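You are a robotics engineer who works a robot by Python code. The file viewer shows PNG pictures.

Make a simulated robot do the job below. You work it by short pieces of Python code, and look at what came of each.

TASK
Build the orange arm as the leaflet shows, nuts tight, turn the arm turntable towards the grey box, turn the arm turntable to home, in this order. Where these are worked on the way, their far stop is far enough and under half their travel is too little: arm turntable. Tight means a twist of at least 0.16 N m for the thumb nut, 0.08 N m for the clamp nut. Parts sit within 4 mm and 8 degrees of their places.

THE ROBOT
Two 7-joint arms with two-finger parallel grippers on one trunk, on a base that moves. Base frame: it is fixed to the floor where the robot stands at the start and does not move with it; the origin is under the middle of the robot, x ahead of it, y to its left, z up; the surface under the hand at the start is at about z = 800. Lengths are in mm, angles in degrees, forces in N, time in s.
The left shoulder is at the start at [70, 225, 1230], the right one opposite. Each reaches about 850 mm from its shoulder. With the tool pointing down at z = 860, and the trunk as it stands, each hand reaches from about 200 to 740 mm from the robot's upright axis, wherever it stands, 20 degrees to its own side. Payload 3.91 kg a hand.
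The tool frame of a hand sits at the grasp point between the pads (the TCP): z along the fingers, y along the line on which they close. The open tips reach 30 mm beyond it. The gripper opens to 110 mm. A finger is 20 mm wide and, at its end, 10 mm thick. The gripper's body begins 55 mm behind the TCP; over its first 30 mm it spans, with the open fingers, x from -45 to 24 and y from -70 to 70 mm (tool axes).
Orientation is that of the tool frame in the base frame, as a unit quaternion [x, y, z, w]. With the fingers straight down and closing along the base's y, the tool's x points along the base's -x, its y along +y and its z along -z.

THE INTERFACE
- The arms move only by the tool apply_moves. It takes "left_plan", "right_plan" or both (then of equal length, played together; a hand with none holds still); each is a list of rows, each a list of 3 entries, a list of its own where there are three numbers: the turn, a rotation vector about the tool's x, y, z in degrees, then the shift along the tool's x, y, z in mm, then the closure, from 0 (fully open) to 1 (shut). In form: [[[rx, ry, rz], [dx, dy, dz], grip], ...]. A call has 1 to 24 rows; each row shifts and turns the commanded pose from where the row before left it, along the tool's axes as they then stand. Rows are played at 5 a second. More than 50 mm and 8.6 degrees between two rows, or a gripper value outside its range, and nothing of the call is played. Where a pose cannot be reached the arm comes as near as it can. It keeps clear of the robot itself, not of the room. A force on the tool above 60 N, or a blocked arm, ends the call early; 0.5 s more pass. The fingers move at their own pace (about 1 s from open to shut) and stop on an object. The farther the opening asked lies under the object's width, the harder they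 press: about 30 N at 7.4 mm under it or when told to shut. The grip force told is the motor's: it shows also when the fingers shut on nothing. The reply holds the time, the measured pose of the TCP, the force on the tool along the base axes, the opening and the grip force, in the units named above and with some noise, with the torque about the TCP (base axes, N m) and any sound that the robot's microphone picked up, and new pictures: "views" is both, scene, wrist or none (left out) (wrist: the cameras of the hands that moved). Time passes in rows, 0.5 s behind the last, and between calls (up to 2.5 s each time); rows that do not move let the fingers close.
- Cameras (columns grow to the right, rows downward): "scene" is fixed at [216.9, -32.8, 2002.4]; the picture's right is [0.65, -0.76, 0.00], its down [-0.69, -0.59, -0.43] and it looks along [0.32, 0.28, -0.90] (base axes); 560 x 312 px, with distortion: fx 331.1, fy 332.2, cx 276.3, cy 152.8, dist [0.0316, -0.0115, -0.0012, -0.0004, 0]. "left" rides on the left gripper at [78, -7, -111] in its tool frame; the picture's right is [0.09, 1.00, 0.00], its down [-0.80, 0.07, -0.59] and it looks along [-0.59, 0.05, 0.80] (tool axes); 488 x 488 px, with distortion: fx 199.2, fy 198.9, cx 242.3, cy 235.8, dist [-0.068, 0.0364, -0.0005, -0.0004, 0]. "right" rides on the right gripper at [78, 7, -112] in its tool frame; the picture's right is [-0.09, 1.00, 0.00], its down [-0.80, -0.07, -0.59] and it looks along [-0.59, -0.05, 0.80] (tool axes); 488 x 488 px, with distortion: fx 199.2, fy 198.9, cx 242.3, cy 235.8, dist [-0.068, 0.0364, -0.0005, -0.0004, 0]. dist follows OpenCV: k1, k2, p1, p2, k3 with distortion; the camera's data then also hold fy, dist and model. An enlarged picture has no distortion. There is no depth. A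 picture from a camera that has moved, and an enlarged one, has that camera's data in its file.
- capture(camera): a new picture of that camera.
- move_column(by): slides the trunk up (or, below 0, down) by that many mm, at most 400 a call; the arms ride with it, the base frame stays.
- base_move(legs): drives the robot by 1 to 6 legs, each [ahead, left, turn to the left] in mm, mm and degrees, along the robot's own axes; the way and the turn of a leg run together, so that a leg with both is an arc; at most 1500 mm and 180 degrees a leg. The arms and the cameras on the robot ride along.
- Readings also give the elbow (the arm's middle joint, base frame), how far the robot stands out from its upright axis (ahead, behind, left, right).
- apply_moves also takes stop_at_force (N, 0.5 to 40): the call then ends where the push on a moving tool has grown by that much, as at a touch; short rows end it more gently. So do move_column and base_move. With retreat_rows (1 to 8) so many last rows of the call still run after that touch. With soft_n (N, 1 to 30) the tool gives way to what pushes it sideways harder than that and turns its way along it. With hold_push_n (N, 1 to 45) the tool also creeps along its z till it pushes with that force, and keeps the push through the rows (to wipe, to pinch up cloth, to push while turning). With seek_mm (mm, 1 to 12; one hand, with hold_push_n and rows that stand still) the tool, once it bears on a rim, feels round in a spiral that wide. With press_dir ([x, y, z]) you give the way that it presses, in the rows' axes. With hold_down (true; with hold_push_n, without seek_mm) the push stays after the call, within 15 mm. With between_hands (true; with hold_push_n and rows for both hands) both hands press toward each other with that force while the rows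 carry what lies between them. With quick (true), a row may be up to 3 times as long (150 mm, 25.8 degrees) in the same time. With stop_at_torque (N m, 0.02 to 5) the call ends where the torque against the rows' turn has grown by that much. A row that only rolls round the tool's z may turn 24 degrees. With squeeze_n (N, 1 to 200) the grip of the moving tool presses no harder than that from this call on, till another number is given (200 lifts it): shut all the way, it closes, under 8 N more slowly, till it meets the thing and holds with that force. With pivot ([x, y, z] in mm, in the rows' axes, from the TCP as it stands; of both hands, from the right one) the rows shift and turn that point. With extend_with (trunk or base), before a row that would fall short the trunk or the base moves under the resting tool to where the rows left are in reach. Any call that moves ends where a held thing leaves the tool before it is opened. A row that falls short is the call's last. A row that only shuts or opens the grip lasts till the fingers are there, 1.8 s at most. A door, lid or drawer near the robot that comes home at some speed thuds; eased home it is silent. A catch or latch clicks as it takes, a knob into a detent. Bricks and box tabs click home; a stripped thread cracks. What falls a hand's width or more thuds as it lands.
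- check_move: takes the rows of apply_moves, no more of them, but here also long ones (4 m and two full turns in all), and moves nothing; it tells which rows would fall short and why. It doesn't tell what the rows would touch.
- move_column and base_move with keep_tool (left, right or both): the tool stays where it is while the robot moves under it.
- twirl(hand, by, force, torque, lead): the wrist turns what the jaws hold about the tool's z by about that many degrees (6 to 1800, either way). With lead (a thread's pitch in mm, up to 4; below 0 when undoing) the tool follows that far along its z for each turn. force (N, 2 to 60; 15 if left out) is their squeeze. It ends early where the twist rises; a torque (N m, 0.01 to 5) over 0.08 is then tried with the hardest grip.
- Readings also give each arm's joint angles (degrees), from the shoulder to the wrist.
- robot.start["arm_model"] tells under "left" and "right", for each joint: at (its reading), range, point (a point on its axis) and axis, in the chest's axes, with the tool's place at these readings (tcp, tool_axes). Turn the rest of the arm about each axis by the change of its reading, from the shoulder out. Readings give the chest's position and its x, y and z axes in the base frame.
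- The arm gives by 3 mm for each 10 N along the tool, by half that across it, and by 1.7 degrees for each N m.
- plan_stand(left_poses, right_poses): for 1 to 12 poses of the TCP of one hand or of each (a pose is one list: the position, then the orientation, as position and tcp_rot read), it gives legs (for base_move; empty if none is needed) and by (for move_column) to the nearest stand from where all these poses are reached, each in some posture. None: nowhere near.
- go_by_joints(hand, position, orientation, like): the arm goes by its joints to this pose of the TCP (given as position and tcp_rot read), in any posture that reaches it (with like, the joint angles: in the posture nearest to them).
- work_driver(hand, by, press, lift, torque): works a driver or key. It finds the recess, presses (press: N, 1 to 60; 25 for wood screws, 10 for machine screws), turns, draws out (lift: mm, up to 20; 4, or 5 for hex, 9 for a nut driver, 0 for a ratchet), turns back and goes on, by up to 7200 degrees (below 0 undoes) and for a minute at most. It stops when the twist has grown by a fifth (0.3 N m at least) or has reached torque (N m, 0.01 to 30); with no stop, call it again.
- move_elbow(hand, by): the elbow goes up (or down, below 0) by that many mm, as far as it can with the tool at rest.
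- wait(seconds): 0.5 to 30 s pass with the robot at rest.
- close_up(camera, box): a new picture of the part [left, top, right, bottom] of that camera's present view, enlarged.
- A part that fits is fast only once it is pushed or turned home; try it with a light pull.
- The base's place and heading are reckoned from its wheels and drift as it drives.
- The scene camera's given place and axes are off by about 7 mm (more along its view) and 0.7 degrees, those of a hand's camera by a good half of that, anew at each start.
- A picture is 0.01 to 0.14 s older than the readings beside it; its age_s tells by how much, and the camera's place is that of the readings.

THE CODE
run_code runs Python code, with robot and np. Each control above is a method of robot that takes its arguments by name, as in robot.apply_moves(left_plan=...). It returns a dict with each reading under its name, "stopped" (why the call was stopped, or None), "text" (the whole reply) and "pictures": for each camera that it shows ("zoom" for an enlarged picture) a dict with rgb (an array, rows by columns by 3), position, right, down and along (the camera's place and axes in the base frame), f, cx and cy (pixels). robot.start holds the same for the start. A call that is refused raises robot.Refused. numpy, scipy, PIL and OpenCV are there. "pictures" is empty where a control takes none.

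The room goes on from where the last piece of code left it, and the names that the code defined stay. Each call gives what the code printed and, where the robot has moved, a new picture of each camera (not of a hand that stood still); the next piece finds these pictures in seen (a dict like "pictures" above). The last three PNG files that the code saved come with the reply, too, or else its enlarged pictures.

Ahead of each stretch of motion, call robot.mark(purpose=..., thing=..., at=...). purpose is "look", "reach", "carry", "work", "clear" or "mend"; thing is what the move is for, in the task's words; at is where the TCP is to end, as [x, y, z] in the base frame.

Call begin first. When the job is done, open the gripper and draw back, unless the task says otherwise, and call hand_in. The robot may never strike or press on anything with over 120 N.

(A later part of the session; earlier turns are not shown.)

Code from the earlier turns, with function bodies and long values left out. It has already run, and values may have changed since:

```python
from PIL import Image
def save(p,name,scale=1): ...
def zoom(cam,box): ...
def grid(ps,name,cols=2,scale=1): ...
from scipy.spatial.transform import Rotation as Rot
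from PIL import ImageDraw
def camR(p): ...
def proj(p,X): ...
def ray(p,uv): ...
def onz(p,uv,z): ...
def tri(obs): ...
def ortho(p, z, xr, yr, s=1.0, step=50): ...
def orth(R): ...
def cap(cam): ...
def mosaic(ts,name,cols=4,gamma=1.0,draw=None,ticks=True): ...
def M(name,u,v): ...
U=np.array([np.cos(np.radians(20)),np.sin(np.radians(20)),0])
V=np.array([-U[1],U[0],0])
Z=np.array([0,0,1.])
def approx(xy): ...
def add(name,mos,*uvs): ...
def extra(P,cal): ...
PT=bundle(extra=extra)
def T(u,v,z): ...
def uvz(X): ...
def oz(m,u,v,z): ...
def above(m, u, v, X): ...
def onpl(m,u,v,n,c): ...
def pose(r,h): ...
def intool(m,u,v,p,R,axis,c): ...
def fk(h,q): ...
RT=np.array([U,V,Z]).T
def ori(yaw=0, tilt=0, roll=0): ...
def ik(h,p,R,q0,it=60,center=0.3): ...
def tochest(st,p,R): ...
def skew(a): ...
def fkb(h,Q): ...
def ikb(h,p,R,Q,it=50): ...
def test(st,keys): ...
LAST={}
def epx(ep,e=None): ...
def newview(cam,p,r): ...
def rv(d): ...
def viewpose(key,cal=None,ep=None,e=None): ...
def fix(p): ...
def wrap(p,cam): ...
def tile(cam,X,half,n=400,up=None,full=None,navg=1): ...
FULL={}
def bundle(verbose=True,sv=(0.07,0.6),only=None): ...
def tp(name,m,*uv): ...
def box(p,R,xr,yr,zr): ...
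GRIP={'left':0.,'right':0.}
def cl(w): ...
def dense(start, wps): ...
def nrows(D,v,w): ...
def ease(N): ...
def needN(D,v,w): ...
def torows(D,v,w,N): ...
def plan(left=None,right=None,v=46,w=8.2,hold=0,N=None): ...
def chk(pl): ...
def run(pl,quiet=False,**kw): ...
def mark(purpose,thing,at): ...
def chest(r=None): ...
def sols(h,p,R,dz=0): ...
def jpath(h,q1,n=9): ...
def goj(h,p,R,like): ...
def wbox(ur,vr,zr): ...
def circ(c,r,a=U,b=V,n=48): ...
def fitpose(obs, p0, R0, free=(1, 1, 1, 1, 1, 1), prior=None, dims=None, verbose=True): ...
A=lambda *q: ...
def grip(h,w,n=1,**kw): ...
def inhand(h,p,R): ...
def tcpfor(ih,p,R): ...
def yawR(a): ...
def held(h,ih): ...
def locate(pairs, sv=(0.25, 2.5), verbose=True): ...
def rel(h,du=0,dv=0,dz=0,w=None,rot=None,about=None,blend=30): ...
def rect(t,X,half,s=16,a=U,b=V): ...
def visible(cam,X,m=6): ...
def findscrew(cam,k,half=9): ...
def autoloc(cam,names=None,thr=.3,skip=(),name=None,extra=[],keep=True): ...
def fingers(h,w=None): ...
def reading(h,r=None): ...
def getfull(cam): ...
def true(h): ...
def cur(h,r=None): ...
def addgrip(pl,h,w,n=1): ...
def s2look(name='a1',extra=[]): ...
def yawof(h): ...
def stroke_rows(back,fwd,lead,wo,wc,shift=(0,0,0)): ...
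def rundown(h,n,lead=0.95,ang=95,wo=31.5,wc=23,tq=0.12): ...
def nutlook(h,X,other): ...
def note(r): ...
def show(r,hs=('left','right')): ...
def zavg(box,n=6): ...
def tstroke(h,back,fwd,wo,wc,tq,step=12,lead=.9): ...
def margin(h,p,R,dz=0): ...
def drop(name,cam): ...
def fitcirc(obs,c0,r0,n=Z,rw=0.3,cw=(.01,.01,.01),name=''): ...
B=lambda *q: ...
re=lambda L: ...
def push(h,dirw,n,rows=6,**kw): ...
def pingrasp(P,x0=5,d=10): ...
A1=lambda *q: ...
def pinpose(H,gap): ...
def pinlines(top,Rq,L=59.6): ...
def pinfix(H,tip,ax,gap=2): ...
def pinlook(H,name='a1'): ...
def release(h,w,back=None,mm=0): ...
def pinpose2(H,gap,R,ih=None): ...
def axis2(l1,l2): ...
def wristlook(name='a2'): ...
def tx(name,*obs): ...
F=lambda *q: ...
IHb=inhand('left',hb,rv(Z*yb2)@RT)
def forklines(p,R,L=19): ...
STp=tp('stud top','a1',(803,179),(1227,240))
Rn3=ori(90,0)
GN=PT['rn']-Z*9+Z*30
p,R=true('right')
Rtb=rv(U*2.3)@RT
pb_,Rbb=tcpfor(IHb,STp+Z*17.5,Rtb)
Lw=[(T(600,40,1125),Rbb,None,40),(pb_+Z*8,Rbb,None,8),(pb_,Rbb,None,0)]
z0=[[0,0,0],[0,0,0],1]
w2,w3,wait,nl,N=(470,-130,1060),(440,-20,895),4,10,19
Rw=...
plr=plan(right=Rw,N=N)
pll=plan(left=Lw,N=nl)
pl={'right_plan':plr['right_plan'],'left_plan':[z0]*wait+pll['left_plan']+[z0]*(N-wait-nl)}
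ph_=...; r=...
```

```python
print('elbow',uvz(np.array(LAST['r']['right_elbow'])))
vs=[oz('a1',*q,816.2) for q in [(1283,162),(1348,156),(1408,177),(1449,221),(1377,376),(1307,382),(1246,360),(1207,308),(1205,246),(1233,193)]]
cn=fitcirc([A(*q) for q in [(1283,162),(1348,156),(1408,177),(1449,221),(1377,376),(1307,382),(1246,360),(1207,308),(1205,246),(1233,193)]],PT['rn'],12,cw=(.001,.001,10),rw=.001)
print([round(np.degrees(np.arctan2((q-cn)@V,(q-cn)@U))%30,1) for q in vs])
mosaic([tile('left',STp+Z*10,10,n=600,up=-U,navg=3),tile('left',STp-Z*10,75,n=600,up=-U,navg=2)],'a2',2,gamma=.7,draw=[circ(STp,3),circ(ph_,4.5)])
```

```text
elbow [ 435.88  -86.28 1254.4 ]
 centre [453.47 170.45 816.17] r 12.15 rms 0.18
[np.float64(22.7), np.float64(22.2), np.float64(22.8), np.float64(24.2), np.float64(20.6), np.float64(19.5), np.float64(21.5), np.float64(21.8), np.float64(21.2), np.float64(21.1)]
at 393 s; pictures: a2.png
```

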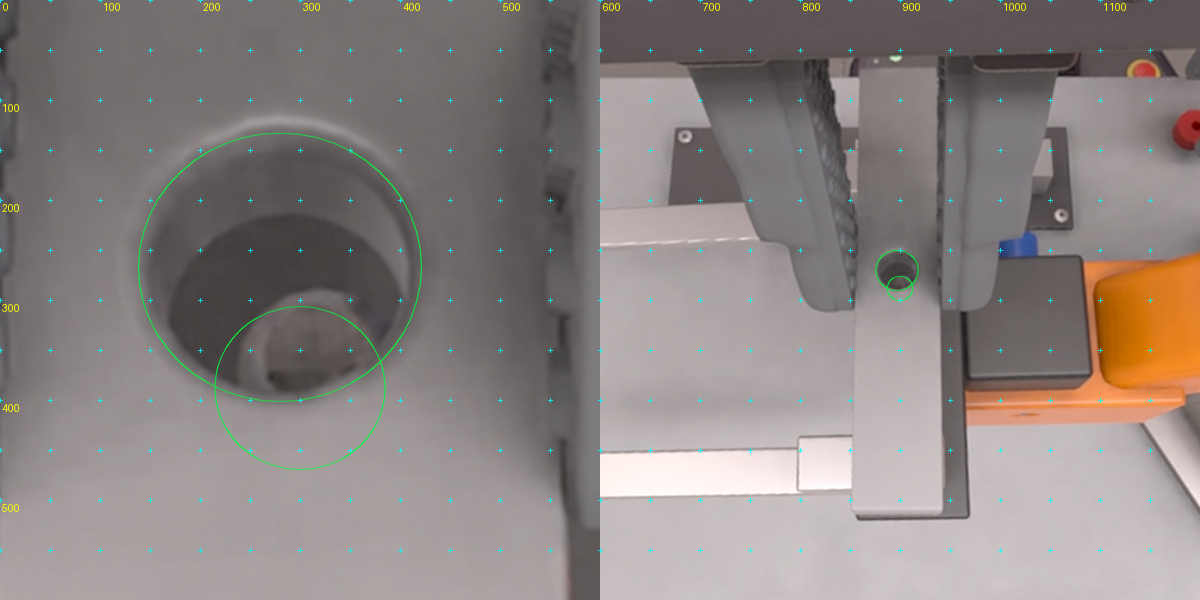

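```python
Rn3=ori(96.8,0); GN=cn+Z*21
pll=plan(left=[rel('left',-2,1.3,-4,blend=3),rel('left',-2,2.5,-34)],N=12)
plr=plan(right=[(GN+Z*8,Rn3,38,4),(GN,Rn3,34,0)],N=6)
pl={'left_plan':pll['left_plan'],'right_plan':plr['right_plan']+[[[0,0,0],[0,0,0],cl(34)]]*6}; r=chk(pl)
if 'would fall short' not in r['text']:
    r=run(pl,stop_at_force=4)
    mosaic([tile('left',STp-Z*10,60,n=533,up=-U),tile('scene',STp-Z*15,65,n=533,up=U),tile('right',cn,25,n=533,up=V)],'a1',3,gamma=.7,draw=[circ(cn,12.15)])
```

```text
12 rows: every row is in reach
  || stopped in row 12 (left hand): the force on the tool changed by as much as was asked; the commanded pose now lies on the row's line, as far along as the tool got
t 396.1 left uvz [ 624.38  -13.49 1068.62] z [ 0.18  0.04 -0.98] x [ 0.98 -0.01  0.18] w 17.2 gf 30.2 F [-0.31 -0.85  2.1 ] M [ 0.01  0.02 -0.01] q [  98  -20 -115   54  -72   11   -9]
t 396.1 right uvz [453.63 171.02 837.02] z [ 0.01 -0.   -1.  ] x [ 0.12 -0.99  0.  ] w 33.9 gf 0.1 F [-0.08  1.52  0.1 ] M [-0.02 -0.02 -0.01] q [  66    0 -118   79  -58  -19   68]
at 396 s; pictures: scene, right, left, a1.png
```

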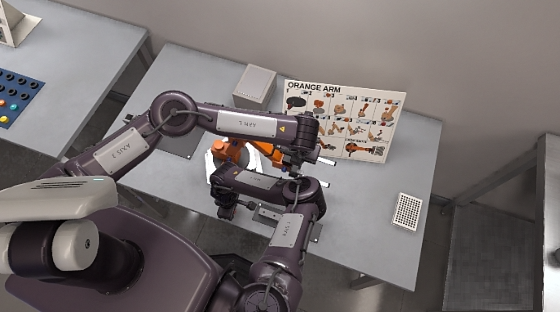

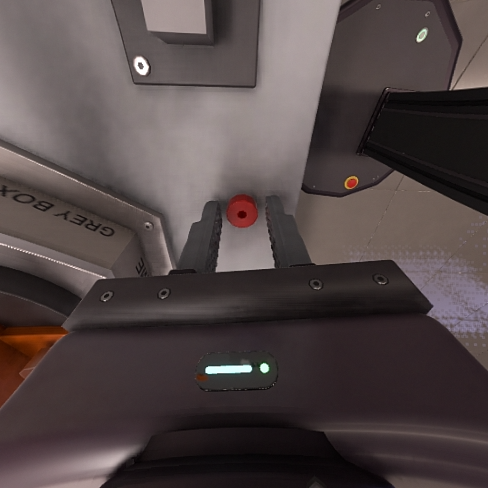

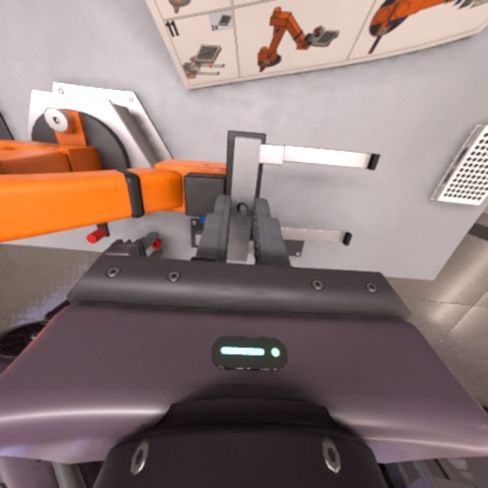

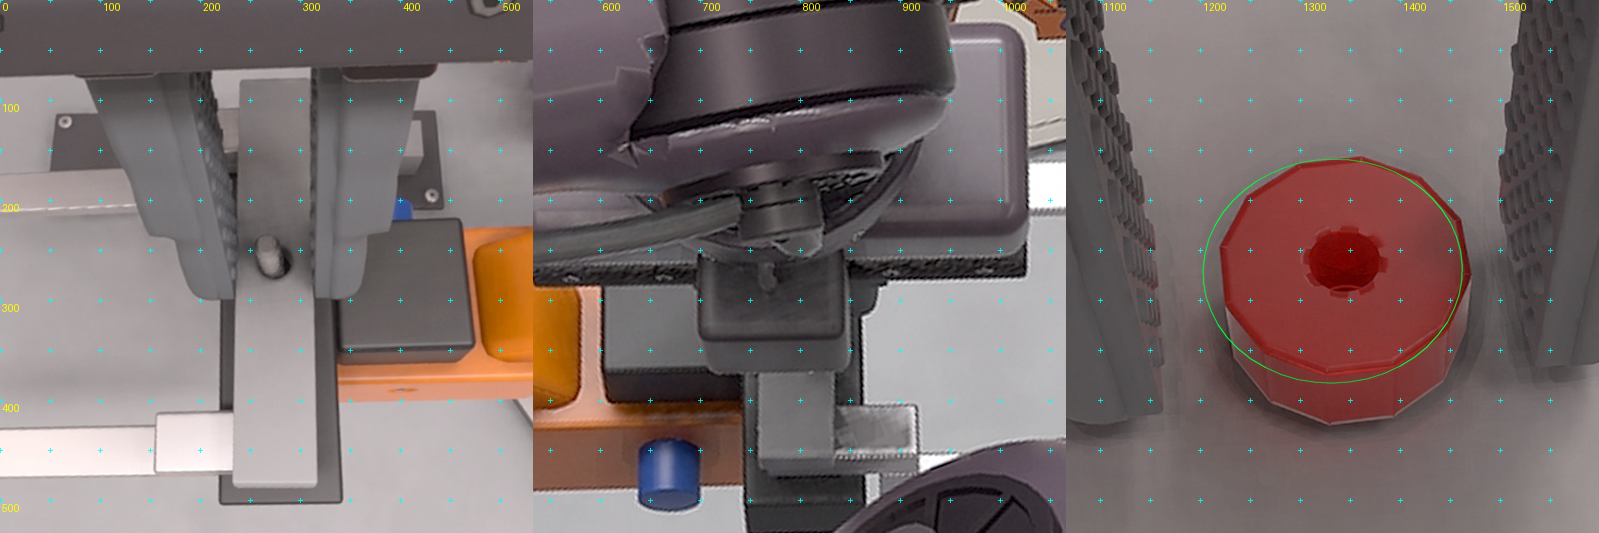

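```python
ks=[k for k in FULL if k[0]!='scene' and k[1]>330]; print(ks)
def bigfull(k,name,s=2):
    f=FULL[k]; im=Image.fromarray(np.asarray(f['rgb'],np.uint8)); im=im.resize((im.width*s,im.height*s),Image.LANCZOS); d=ImageDraw.Draw(im)
    for x in range(0,im.width,100):
        d.text((x+2,1),str(x//s),fill=(255,255,0))
        for y in range(0,im.height,100): d.line([(x-3,y),(x+3,y)],fill=(0,255,255)); d.line([(x,y-3),(x,y+3)],fill=(0,255,255))
    for y in range(100,im.height,100): d.text((2,y+2),str(y//s),fill=(255,255,0))
    im.save(name+'.png')
bigfull(('right',343.8),'a1')
bigfull([k for k in FULL if k[0]=='scene' and abs(k[1]-363.4)<.2][0],'a2',3)
```

```text
[('right', 332.2), ('right', 332.9), ('right', 336.7), ('right', 338.3), ('left', 338.3), ('right', 343.8), ('left', 343.8), ('right', 346.6), ('left', 346.6), ('right', 348.8), ('left', 348.8), ('right', 350.4), ('left', 350.4), ('right', 351.2), ('left', 351.2), ('right', 354.3), ('left', 354.3), ('right', 356.6), ('left', 356.6), ('left', 358.2), ('right', 358.2), ('right', 363.4), ('left', 363.4), ('right', 365.8), ('left', 365.8), ('right', 370.2), ('left', 370.2), ('left', 372.8), ('right', 372.8), ('left', 374.8), ('right', 374.8), ('left', 375.9), ('right', 375.9), ('right', 377.2), ('right', 380.4), ('left', 380.4), ('right', 382.0), ('left', 384.7), ('right', 384.7), ('left', 387.3), ('right', 387.3), ('right', 388.3), ('left', 388.3), ('right', 392.9), ('left', 392.9), ('left', 396.1), ('right', 396.1)]
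at 396 s; pictures: a1.png, a2.png
```

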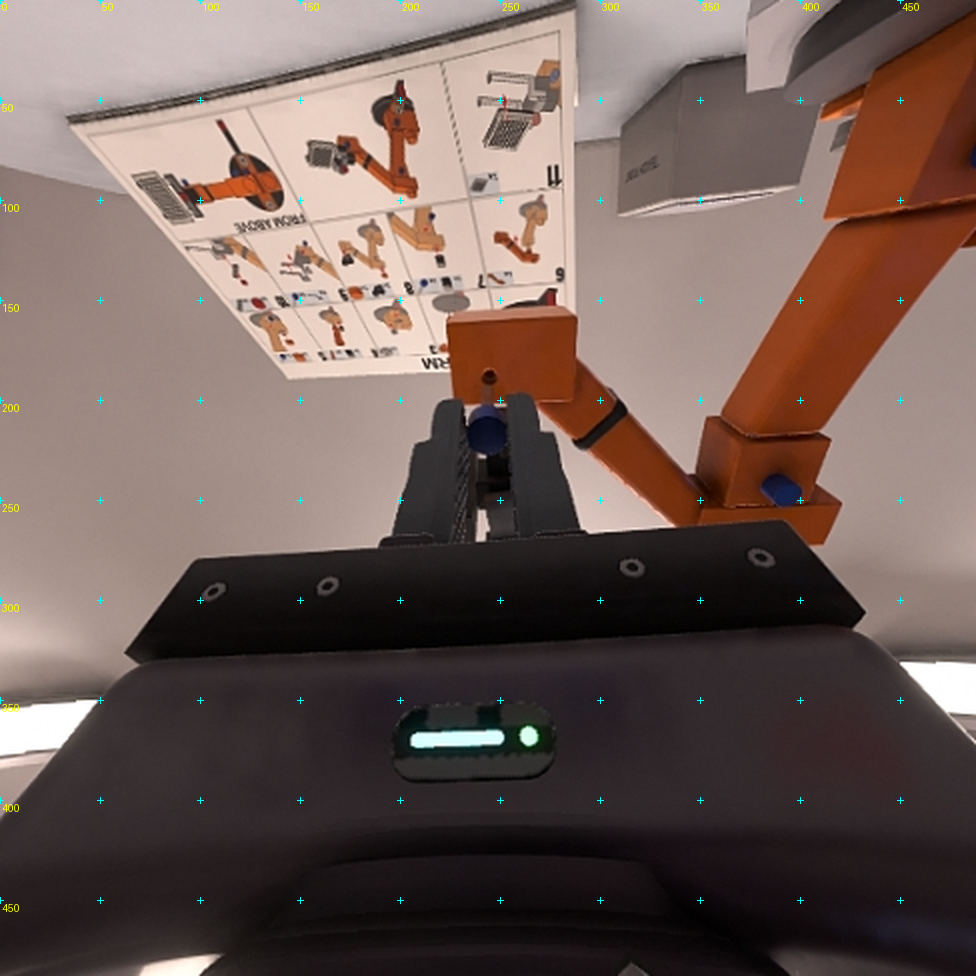

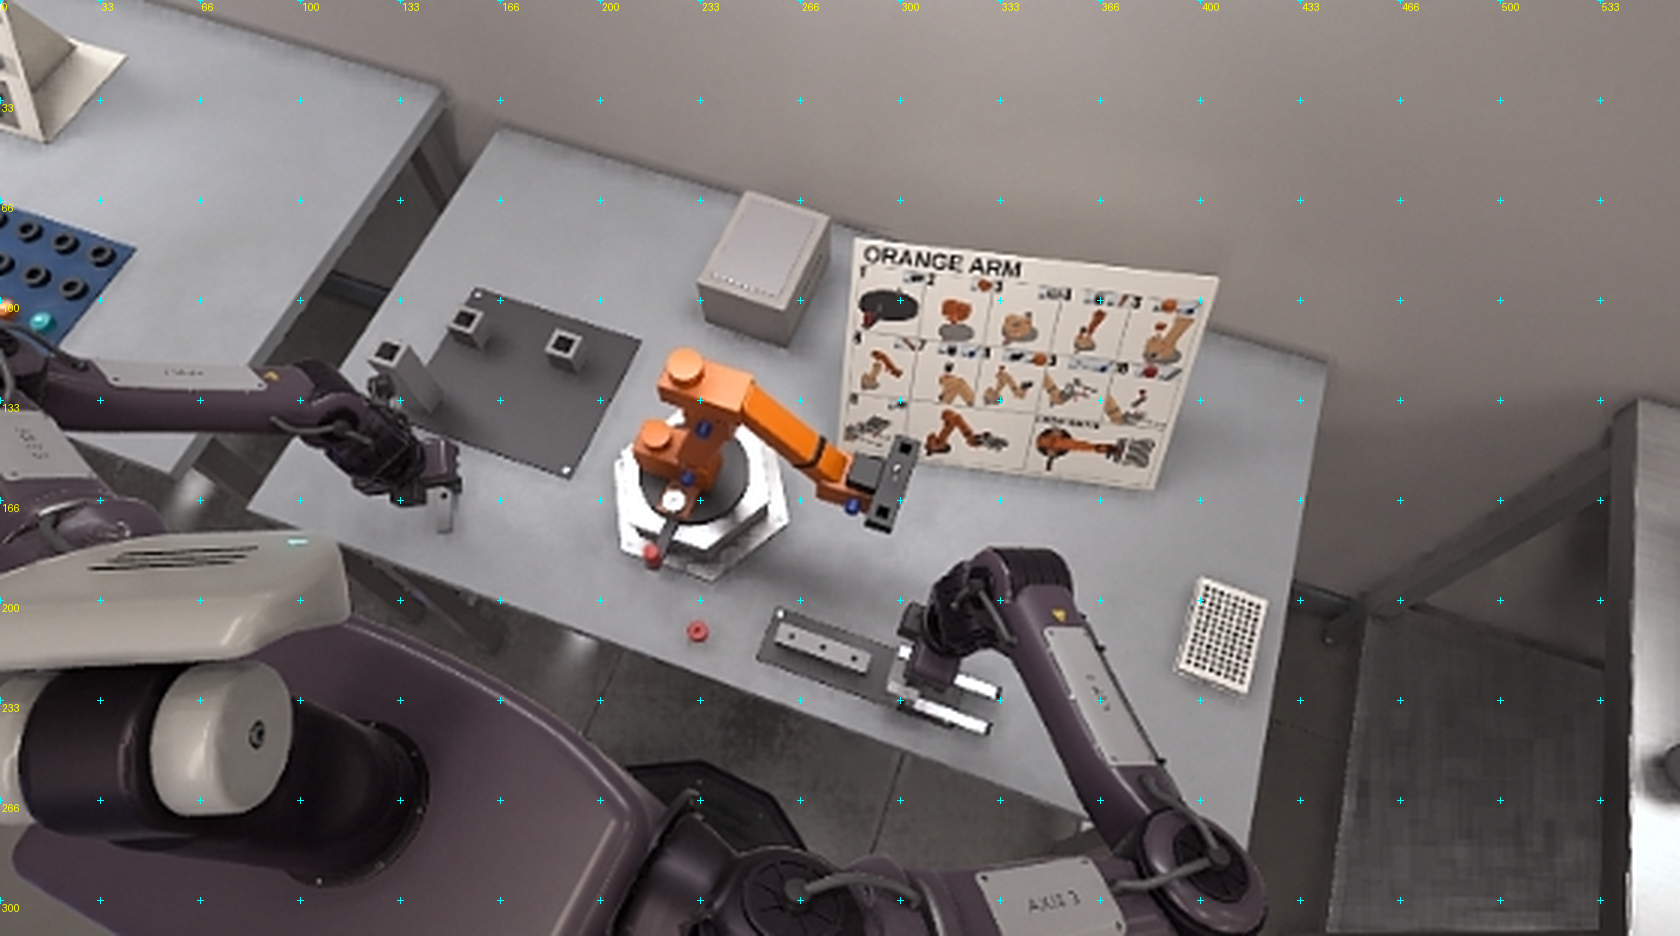

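```python
fr=fix(FULL[('right',343.8)]); fs=fix(FULL[[k for k in FULL if k[0]=='scene' and abs(k[1]-363.4)<.2][0]])
px=lambda q,s:((q[0]+.5)/s-.5,(q[1]+.5)/s-.5)
TR=tx('top right',(fr,px((288,378),2)),(fs,px((1218,278),3))); BR=tx('bottom right',(fr,px((70,128),2)),(fs,px((1155,489),3))); BL=tx('bottom left',(fr,px((575,10),2)),(fs,px((837,450),3)))
TL=BL+TR-BR; print('TL',uvz(TL),np.linalg.norm(TR-BR),np.linalg.norm(BL-BR),proj(fs,[TL])*3)
AX=T(627.45,243,0)
for z in (960,985,1000,1030):
    q=BL+(TL-BL)*(z-BL[2])/(TL[2]-BL[2]); d=q-AX; print(z,uvz(q),'r',np.hypot(d@U,d@V),'ang from home',np.degrees(np.arctan2(d@V,d@U))+90)
```

```text
top right              [ 980.44 -283.2  1064.35] [2.15, 2.15]
bottom right           [ 835.89 -317.35  805.65] [1.55, 1.55]
bottom left            [749.98  96.66 802.32] [0.08, 0.08]
TL [ 894.53  130.8  1061.02] 298.30022292283974 422.83494182159785 [[850.93 238.74]]
960 [838.08 117.47 960.  ] r 245.20503819492114 ang from home 59.2056125170768
985 [852.05 120.76 985.  ] r 255.71066517899303 ang from home 61.44368843533694
1000 [ 860.43  122.74 1000.  ] r 262.1892271616084 ang from home 62.69932780925388
1030 [ 877.2  126.7 1030. ] r 275.49719313553067 ang from home 65.03070031501431
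at 396 s; pictures: none, as the robot has not moved
```

```python
autoloc('left',['h3','h4','rs1'],thr=.6)
mosaic([tile('left',STp,14,n=533,up=-U,navg=2)],'a2',1,gamma=.7,draw=[circ(STp,3)])
mark('clear','clamp bar',true('left')[0]+Z*40)
r=run({'left_plan':[[[0,0,0],[0,0,0],cl(32)]],'right_plan':[[[0,0,0],[0,0,0],1]]})
autoloc('right',['h1','h2','rs1'],thr=.6)
mosaic([tile('left',STp-Z*3,20,n=533,up=-U,navg=2),tile('right',cn,20,n=533,up=V)],'a1',2,gamma=.7,draw=[circ(cn,12.15),circ(STp,3)])
```

```text
h3 score 0.86 [-1.04  0.05] 
  h4 score 0.99 [-0.94 -0.04] 
  rs1 score 0.61 [-0.74  0.43] 
view shift uvz [ 0.75 -0.25  0.75] rot [-0.03 -0.05  0.03] res [0.04 0.02 0.02]
t 397.0 left uvz [ 626.06  -13.25 1068.62] z [ 0.17  0.04 -0.98] x [ 0.98 -0.01  0.17] w 31.8 gf 0.1 F [-0.08 -0.24  0.61] M [ 0.   -0.02  0.  ] q [  97  -20 -116   54  -72   11   -9]
t 397.0 right uvz [453.22 171.06 837.42] z [ 0. -0. -1.] x [ 0.12 -0.99  0.  ] w 21.9 gf 30.0 F [ 0.08  0.11 -0.04] M [ 0.03 -0.    0.01] q [  66    0 -118   79  -58  -19   68]
  h1 score 0.84 [0.75 0.17] 
  rs1 score 1.04 [0.85 0.68] 
view shift uvz [-1.06 -0.61  0.66] rot [-0.    0.02  0.  ] res [0.01 0.01]
at 397 s; pictures: scene, right, left, a2.png, a1.png
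```

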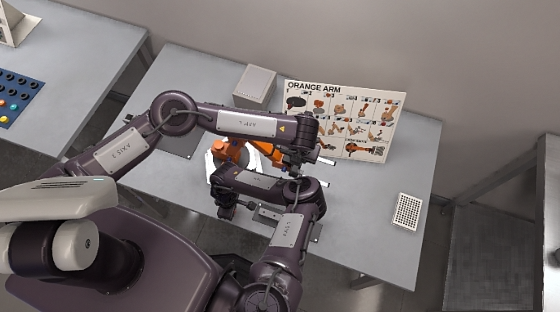

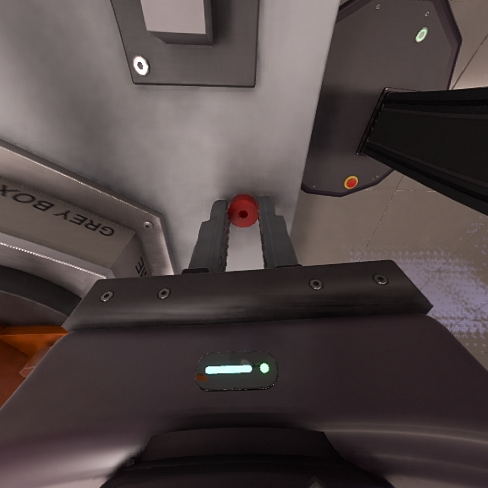

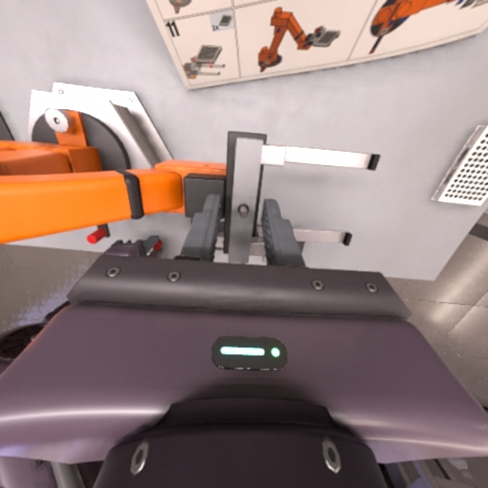

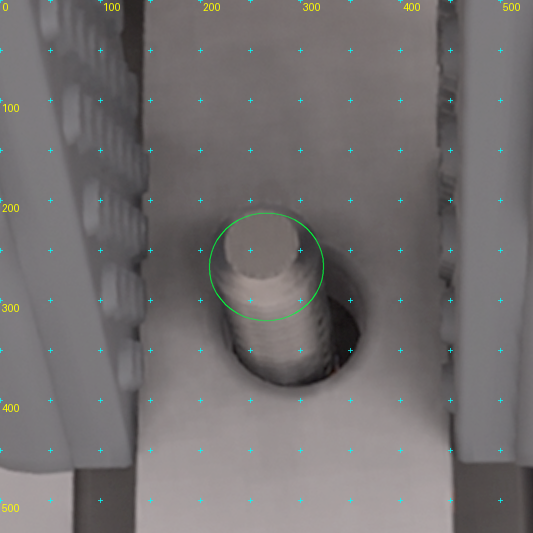

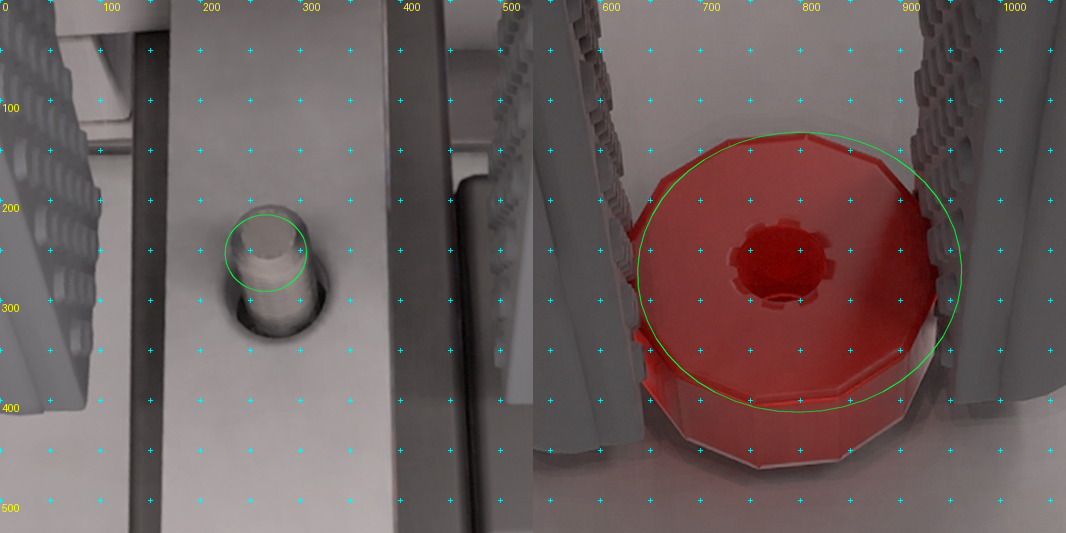

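```python
nt_=oz('a1',781,263,816.2); IHr=inhand('right',nt_,RT); print(IHr[0])
ST=oz('a2',262,244,1058.8); print(uvz(ST))
pl_,Rl_=true('left'); pr_,Rr_=true('right')
Rlw=ori(235,-10); plw=T(470,350,1060)
Lw=[(pl_+Z*60,Rl_,32,30),(T(585,110,1230),ori(195,-10),32,90),(T(500,330,1180),ori(225,-10),32,70),(plw,Rlw,32,0)]
Rst=rv(U*2.5); Rnn=Rst@Rr_; axs_=Rst@Z
pn_=ST+axs_*(12+15.7)-Rnn@IHr[0]
Rw=[(pr_+Z*60-V*10,Rr_,None,40),(T(470,40,1000),Rr_,None,70),(T(560,-20,1135),Rnn,None,50),(pn_+Z*14,Rnn,None,12),(pn_,Rnn,None,0)]
pll=plan(left=Lw,N=15); plr=plan(right=Rw,N=14)
zl=[[0,0,0],[0,0,0],cl(32)]
pl={'left_plan':pll['left_plan']+[zl]*6,'right_plan':[z0]*7+plr['right_plan']}; r=chk(pl)
print(max(np.linalg.norm(x[1]) for x in pl['left_plan']),max(np.linalg.norm(x[1]) for x in pl['right_plan']))
```

```text
[-0.33  0.01 21.87]
[ 632.    -13.99 1058.8 ]
21 rows: every row is in reach
41.964009112685524 37.007360026264074
at 397 s; pictures: scene
```

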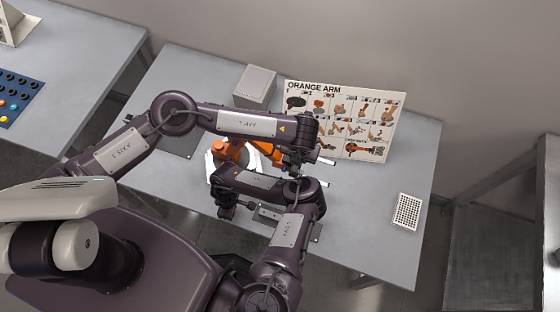

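```python
mark('carry','clamp nut',pn_-Z*18)
r=run(pl)
autoloc('right',thr=.6,name='a3')
pq,Rq=held('right',IHr); print(uvz(pq),uvz(Rq[:,2]))
dr=[circ(ST,3),circ(ST-axs_*13,4.2),circ(pq,3),circ(pq-Rq[:,2]*15.7,3)]+box(ST-axs_*13,Rst@RT,(-49.5,49.5),(-9,9),(0,.01))
mosaic([tile('right',ST-Z*5,25,n=533,up=V),tile('scene',ST+Z*5,30,n=533,up=Z,navg=2),tile('right',ST-Z*15,70,n=533,up=V)],'a1',3,gamma=.65,draw=dr)
```

```text
t 402.2 left uvz [ 469.25  349.17 1059.59] z [ 0.1   0.14 -0.98] x [0.56 0.81 0.18] w 31.8 gf 0.0 F [-0.71  0.68 -0.2 ] M [ 0.   -0.02  0.01] q [ 114   46 -131  135  -71  -10   53]
t 402.2 right uvz [ 632.83  -16.01 1107.12] z [ 0.    0.04 -1.  ] x [ 0.12 -0.99 -0.04] w 21.9 gf 29.8 F [-0.61 -0.2  -1.1 ] M [-0.02  0.01 -0.01] q [ 107   27 -116   88  -70   16   48]
  h1 score 0.02 [-6.51 -6.  ] no
  h2 score 0.08 [ 3.34 -5.32] no
  h3 score 0.51 [-3.55 -5.12] no
  rs1 score 0.20 [-2.38 -5.34] no
[ 632.79  -14.78 1085.28] [ 0.   -0.04  1.  ]
at 402 s; pictures: scene, right, left, a3.png, a1.png
```

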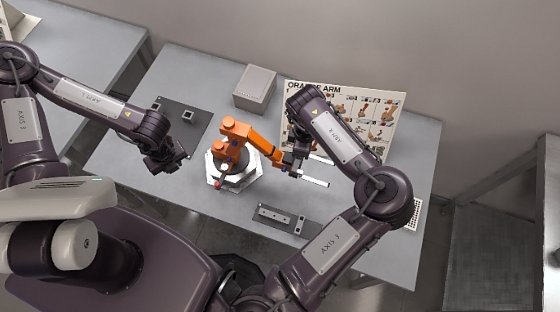

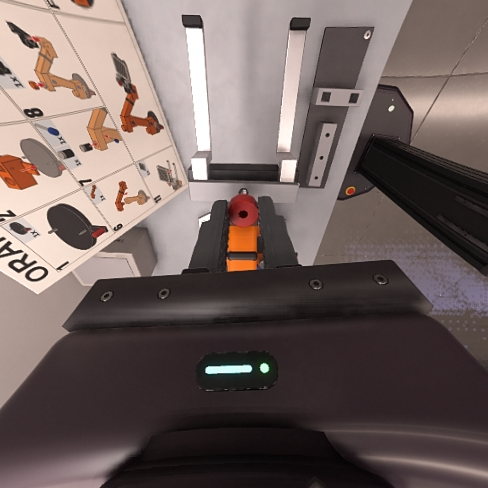

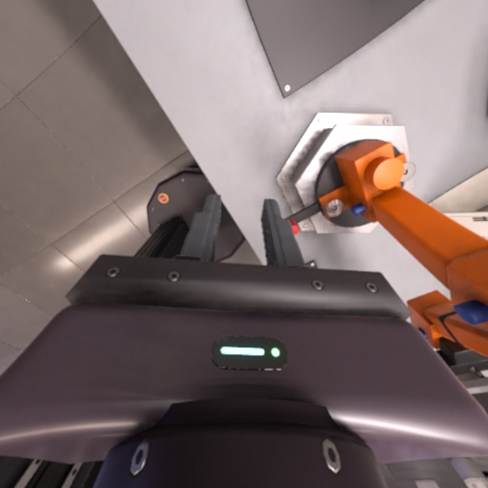

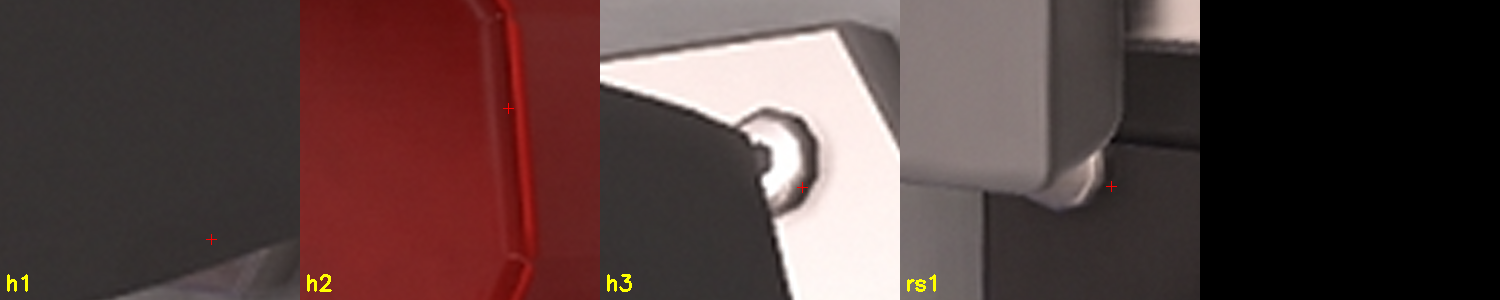

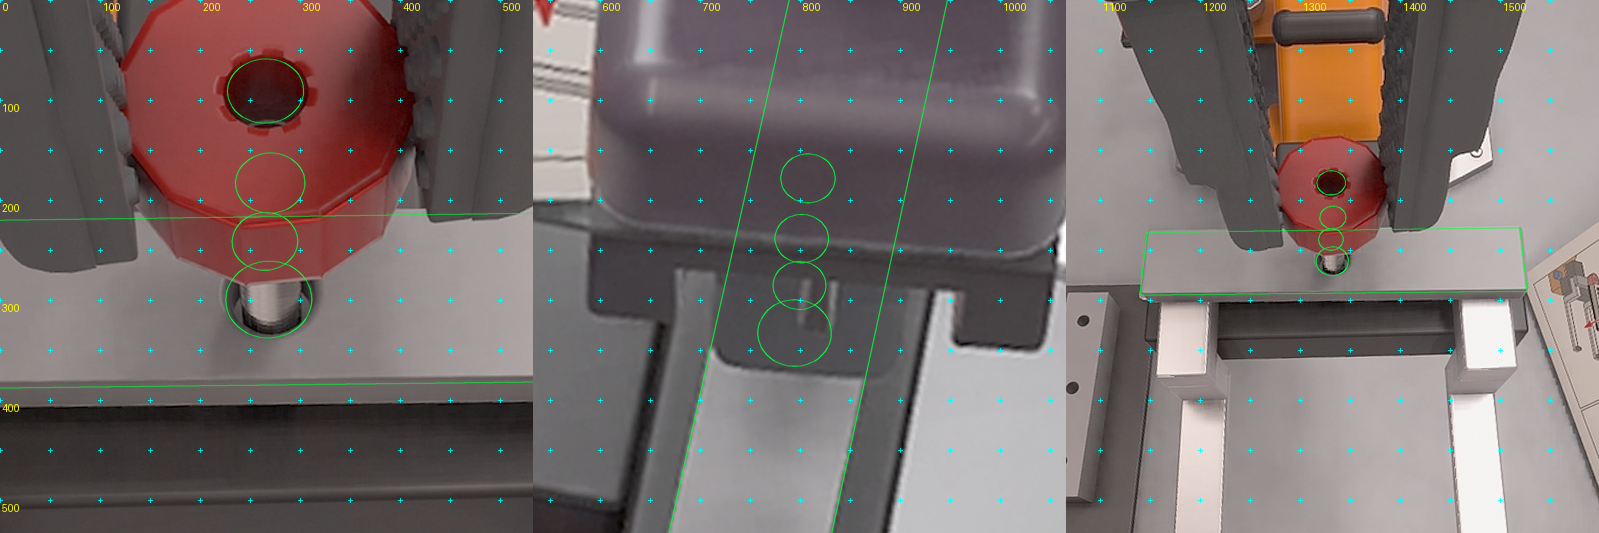

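```python
p,R=true('right')
pl=plan(right=[(p+T(-.5,.3,0)-axs_*4,R,None,3),(p+T(-.5,.3,0)-axs_*23,R,None,0)],v=3)
r=run(pl,stop_at_force=3)
pq,Rq=held('right',IHr); print(uvz(pq))
mosaic([tile('right',ST-Z*5,25,n=533,up=V),tile('right',ST-Z*15,70,n=533,up=V)],'a1',2,gamma=.65)
print(LAST['r']['text'][LAST['r']['text'].find('right joints allow'):][:80])
```

```text
t 404.7 right uvz [ 631.95  -15.48 1084.72] z [ 0.    0.04 -1.  ] x [ 0.12 -0.99 -0.04] w 21.9 gf 30.1 F [ 0.56 -0.21  1.5 ] M [ 0.09 -0.01  0.01] q [ 104   26 -116   87  -68   15   48]
[ 631.95  -14.23 1062.88]
right joints allow a turn about the tool's z of: [130.0, -230.0]
trunk travel le
at 405 s; pictures: scene, right, a1.png
```

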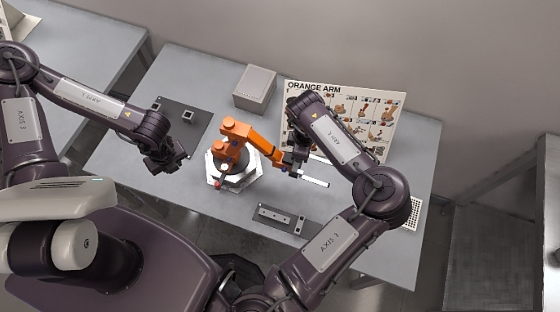

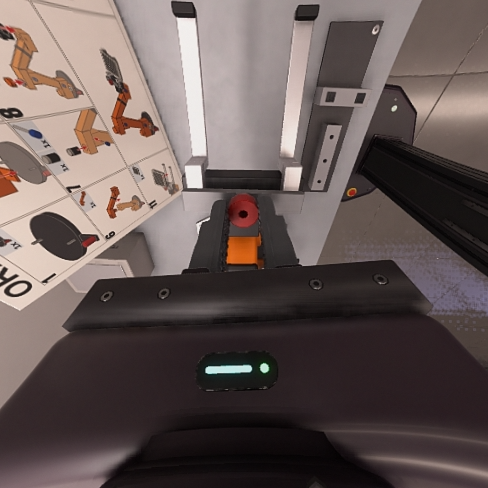

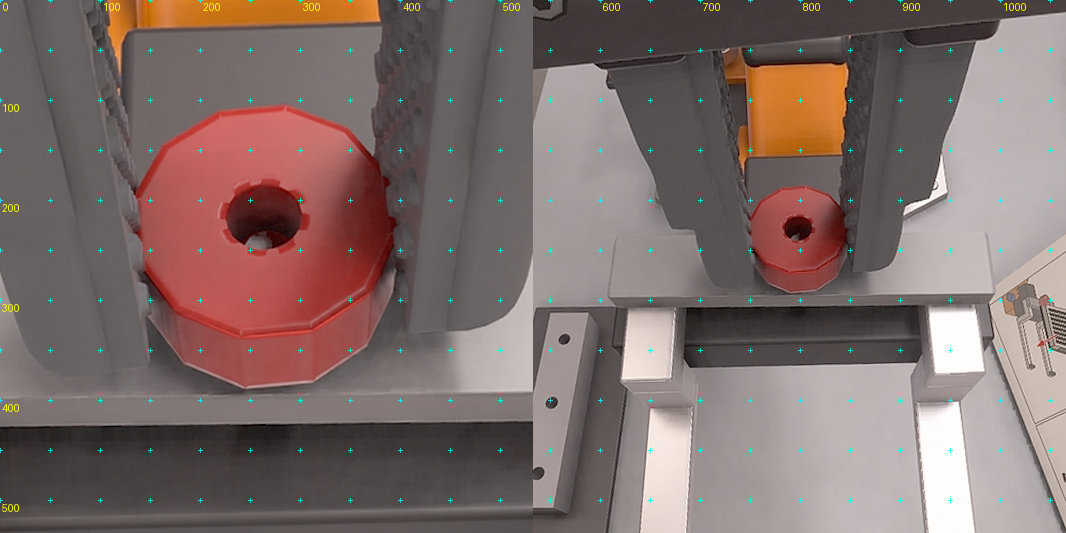

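```python
mark('work','clamp nut',true('right')[0]-Z*3)
r=note(robot.twirl(hand='right',by=1500,force=12,torque=0.16,lead=1.0)); show(r,['right'])
GRIP['right']=cl(r['right_width'])
p,R=true('right')
mosaic([tile('right',ST,25,n=533,up=Z),tile('right',ST-Z*15,70,n=533,up=Z),tile('scene',ST-Z*15,70,n=533,up=U)],'a1',3,gamma=.65)
```

```text
|| fingers rolled: 1072.0
  || strokes: 9
  || stopped: the twist at the wrist rose to the torque asked for
t 478.8 right uvz [ 631.44  -14.55 1082.22] z [-0.    0.03 -1.  ] x [ 0.81 -0.59 -0.02] w 35.2 gf 0.0 F [-0.15 -0.15 -0.07] M [ 0.02  0.02 -0.02] q [  96   28 -105   85  -77    8   -2]
at 479 s; pictures: scene, right, a1.png
```

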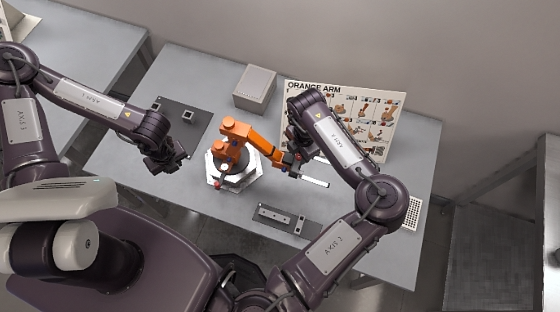

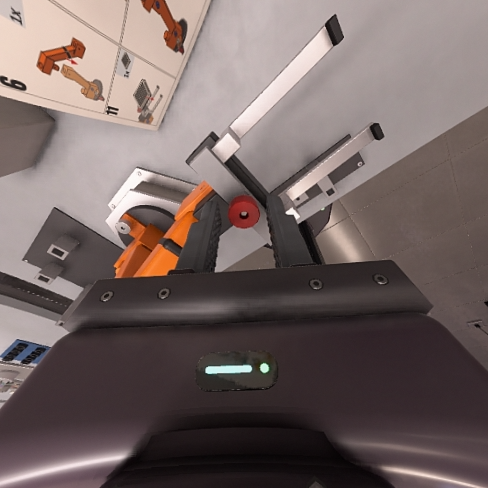

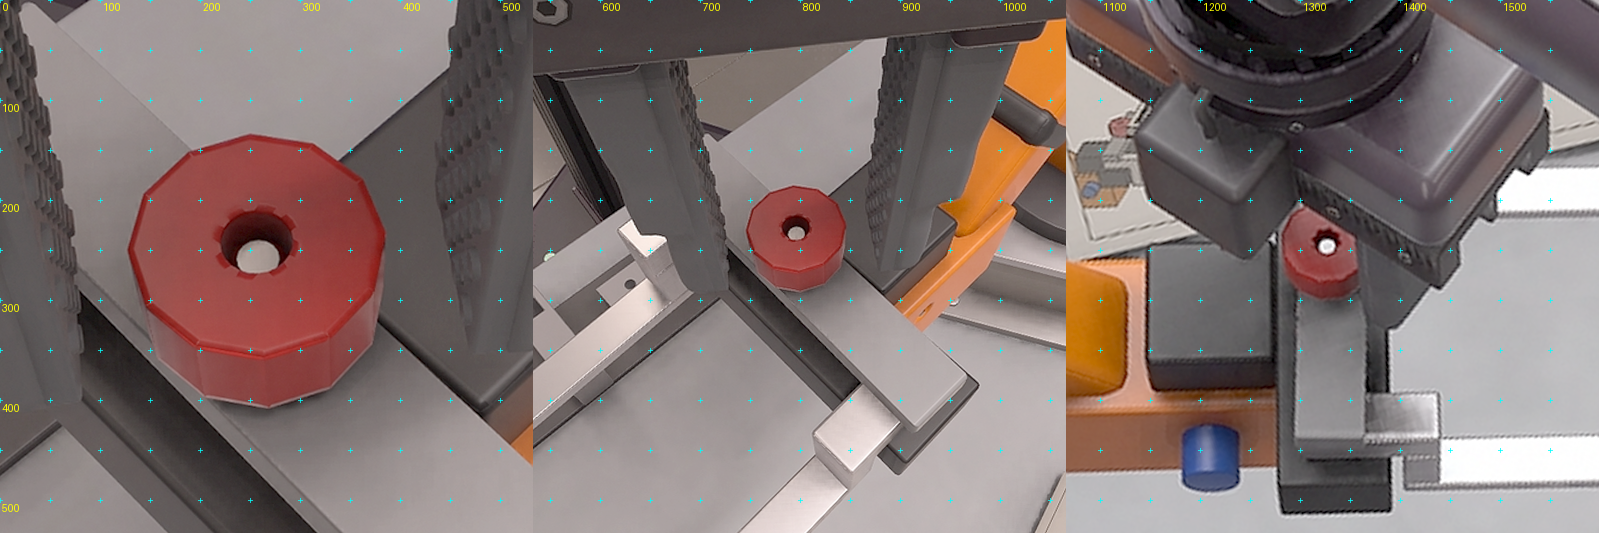

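```python
eb=(BR-BL)/np.linalg.norm(BR-BL); eu=TR-BR; eu-=eb*(eu@eb); eu/=np.linalg.norm(eu); nb=np.cross(eb,eu); nb*=np.sign(nb[2]); print(uvz(nb).round(2))
Pt=BR-eb*70+eu*65; print(uvz(Pt))
Rtt=ori(185,-38)
p,R=true('right')
pt0=Pt+nb*22-Rtt@[0,0,30]
Rw=[(p+Z*40,R,35,20),(T(690,-150,1110),ori(160,-12),15,70),(pt0+nb*50,Rtt,0,30),(pt0,Rtt,0,0)]
print(uvz(pt0),margin('right',pt0-nb*28,Rtt))
pl=plan(right=Rw,v=40); r=chk(pl)
```

```text
[-0.85 -0.17  0.5 ]
[ 853.26 -241.8   861.48]
[ 816.15 -247.2   896.07] none
13 rows: every row is in reach
at 479 s; pictures: scene
```

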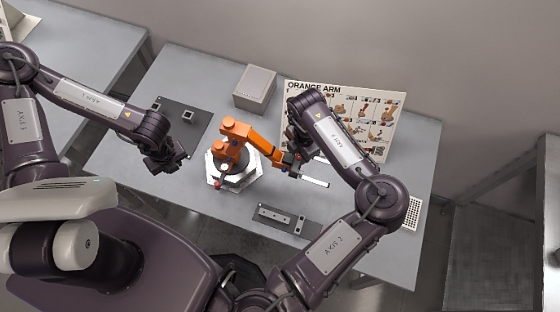

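```python
for tl,up_ in ((-38,65),(-45,65),(-45,90),(-52,90)):
    Rtt=ori(185,tl); Pt=BR-eb*60+eu*up_; pt0=Pt+nb*20-Rtt@[0,0,30]
    Rw=[(p+Z*40,R,35,20),(T(700,-190,1110),ori(160,-15),15,70),(pt0+nb*30+Z*30,Rtt,0,30),(pt0,Rtt,0,0),(pt0-nb*28,Rtt,0,0)]
    print(tl,up_,uvz(pt0),margin('right',pt0-nb*28,Rtt),uvz(pt0-Rtt@[0,0,250])); r=chk(plan(right=Rw,v=40))
```

```text
-38 65 [ 819.89 -256.65  895.15] none [ 666.56 -270.06 1092.15]
14 rows: right hand would fall short: row 13, 14 (row 13: the arm is stretched; short by 14.0 mm and 0.0 degrees; the last pose is in reach with the trunk moved by -200.0 mm; with extend_with the robot looks for a place from which the rows are in reach)
-45 65 [ 817.15 -256.89  892.72] none [ 641.05 -272.3  1069.5 ]
15 rows: right hand would fall short: row 14, 15 (row 14: the arm is stretched; short by 8.0 mm and 0.0 degrees; the last pose is in reach with the trunk moved by -50.0 mm; with extend_with the robot looks for a place from which the rows are in reach)
-45 90 [ 829.3  -254.19  914.41] none [ 653.2  -269.6  1091.18]
14 rows: right hand would fall short: row 13, 14 (row 13: the arm is stretched; short by 4.0 mm and 0.0 degrees; the last pose is in reach with the trunk moved by -50.0 mm; with extend_with the robot looks for a place from which the rows are in reach)
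-52 90 [ 826.89 -254.4   911.66] none [ 630.63 -271.57 1065.58]
15 rows: right hand would fall short: row 15 (row 15: the arm is stretched; short by 16.0 mm and 0.0 degrees; the last pose is in reach with the trunk moved by -150.0 mm; with extend_with the robot looks for a place from which the rows are in reach)
at 479 s; pictures: scene
```

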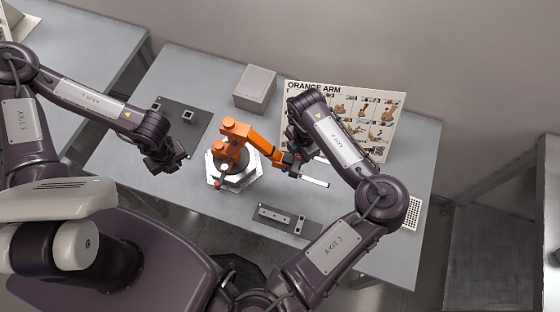

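```python
Rtt=ori(182,-45); Pt=BR-eb*160+eu*220; pt0=Pt+nb*17-Rtt@[0,0,30]
Rw=[(p+Z*40,R,35,20),(T(740,-75,1115),ori(165,-22),12,60),(pt0+nb*25,Rtt,0,20),(pt0,Rtt,0,0)]
print(uvz(Pt),uvz(pt0),margin('right',pt0-nb*25,Rtt),uvz(pt0-Rtt@[0,0,250])); r0=chk(plan(right=Rw+[(pt0-nb*25,Rtt,0,0)],v=40))
pl=plan(right=Rw,v=36); r=chk(pl)
if 'would fall short' not in r['text']+r0['text']:
    mark('look','leaflet',pt0-nb*17)
    r=run(pl)
    tipp=true('right')[0]+true('right')[1]@[0,0,30]; print((tipp-BR)@nb)
    mosaic([tile('right',Pt,60,n=533,up=Z),tile('scene',Pt,90,n=533,up=Z),tile('scene',T(632,-50,1020),100,n=533,up=U)],'a1',3,gamma=.8,draw=[Pt])
```

```text
[ 910.29 -136.97  995.2 ] [ 874.64 -140.64 1024.87]  28 [  79   15 -117   30  -21    3  -66] [ 697.97 -146.81 1201.65]
12 rows: every row is in reach
12 rows: every row is in reach
t 481.8 right uvz [ 873.32 -141.37 1025.6 ] z [ 0.71  0.03 -0.7 ] x [0.7  0.03 0.71] w 0.1 gf 23.6 F [-0.23 -0.34  0.5 ] M [ 0.02  0.05 -0.02] q [  87   24 -124   49  -19   -2  -59]
18.551224602055388
at 482 s; pictures: scene, right, a1.png
```

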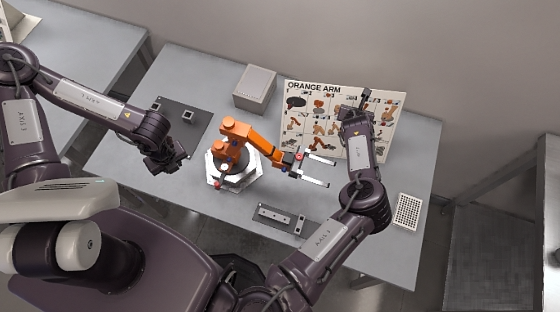

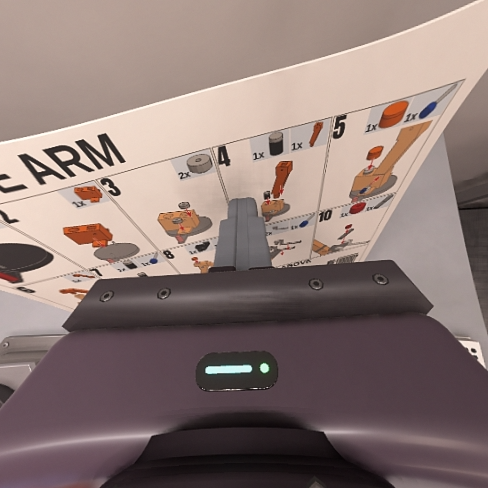

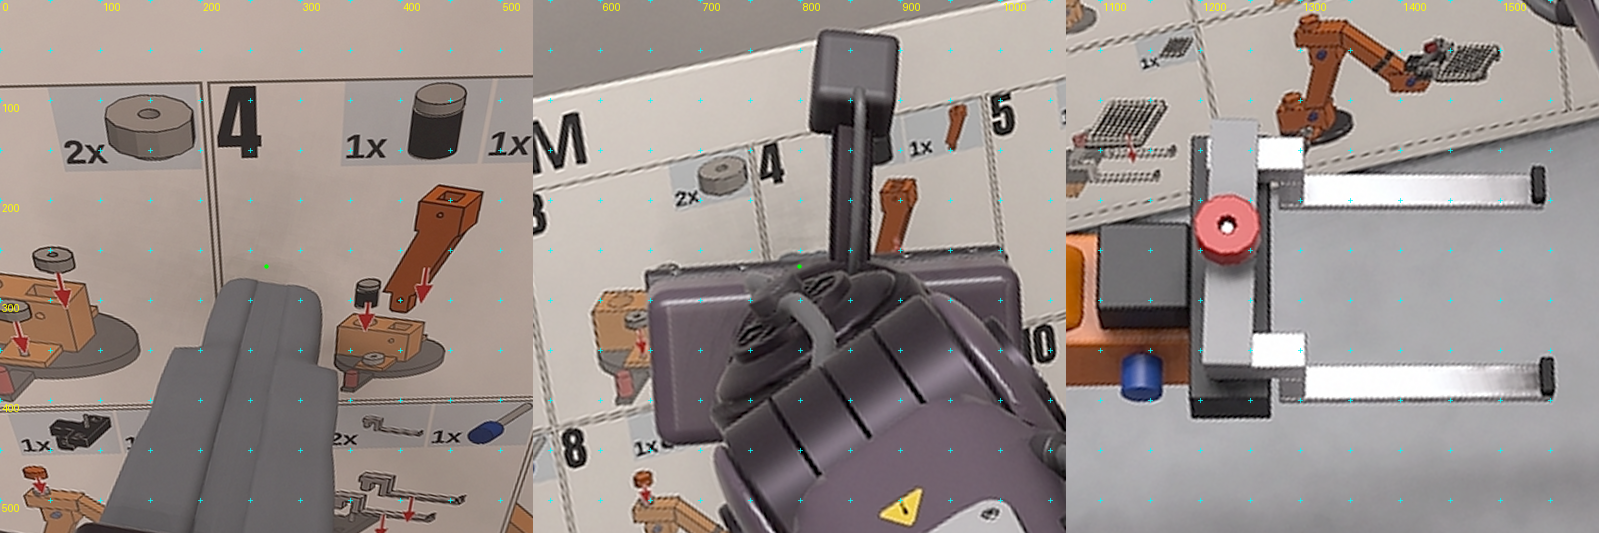

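```python
qa=tp('4','a1',(240,122),(771,163)); qb=tp('nut icon','a1',(149,114),(722,165)); qc=tp('link icon','a1',(452,195),(898,185))
print([round((q-BR)@nb,1) for q in (qa,qb,qc)])
p,R=true('right'); gap=min((p+R@[x,y,30]-(qa+qb+qc)/3)@nb for x in (-9,9) for y in (-8,8)); print('gap',gap)
s0=tile('scene',(TL+TR+BL+BR)/4,260,n=800,up=Z,navg=2)
r=run(plan(right=[(p-nb*(gap+6),R,0,0)],v=2),stop_at_force=2)
p2,R2=true('right'); print('moved',(p-p2)@nb)
s1=tile('scene',(TL+TR+BL+BR)/4,260,n=800,up=Z,navg=2)
mosaic([s0,s1],'a2',2)
mosaic([tile('right',p2+R2@[0,0,30],25,n=600,up=Z)],'a1',1,gamma=.8)
```

```text
4                      [ 923.59 -129.04 1034.36] [1.16, 1.16]
nut icon               [ 921.4  -112.75 1036.48] [1.54, 1.54]
link icon              [ 917.82 -170.31 1028.85] [0.12, 0.12]
[np.float64(6.8), np.float64(6.9), np.float64(16.1)]
gap 5.265610935834981
  || stopped in row 7 (right hand): the force on the tool changed by as much as was asked; the commanded pose now lies on the row's line, as far along as the tool got
t 483.8 right uvz [ 883.65 -138.41 1020.3 ] z [ 0.71  0.03 -0.7 ] x [0.7  0.03 0.71] w 0.1 gf 23.3 F [-0.36 -0.4   0.6 ] M [ 0.   -0.02  0.  ] q [  85   21 -124   44  -19    0  -59]
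moved 11.92503510225413
at 484 s; pictures: scene, right, a2.png, a1.png
```

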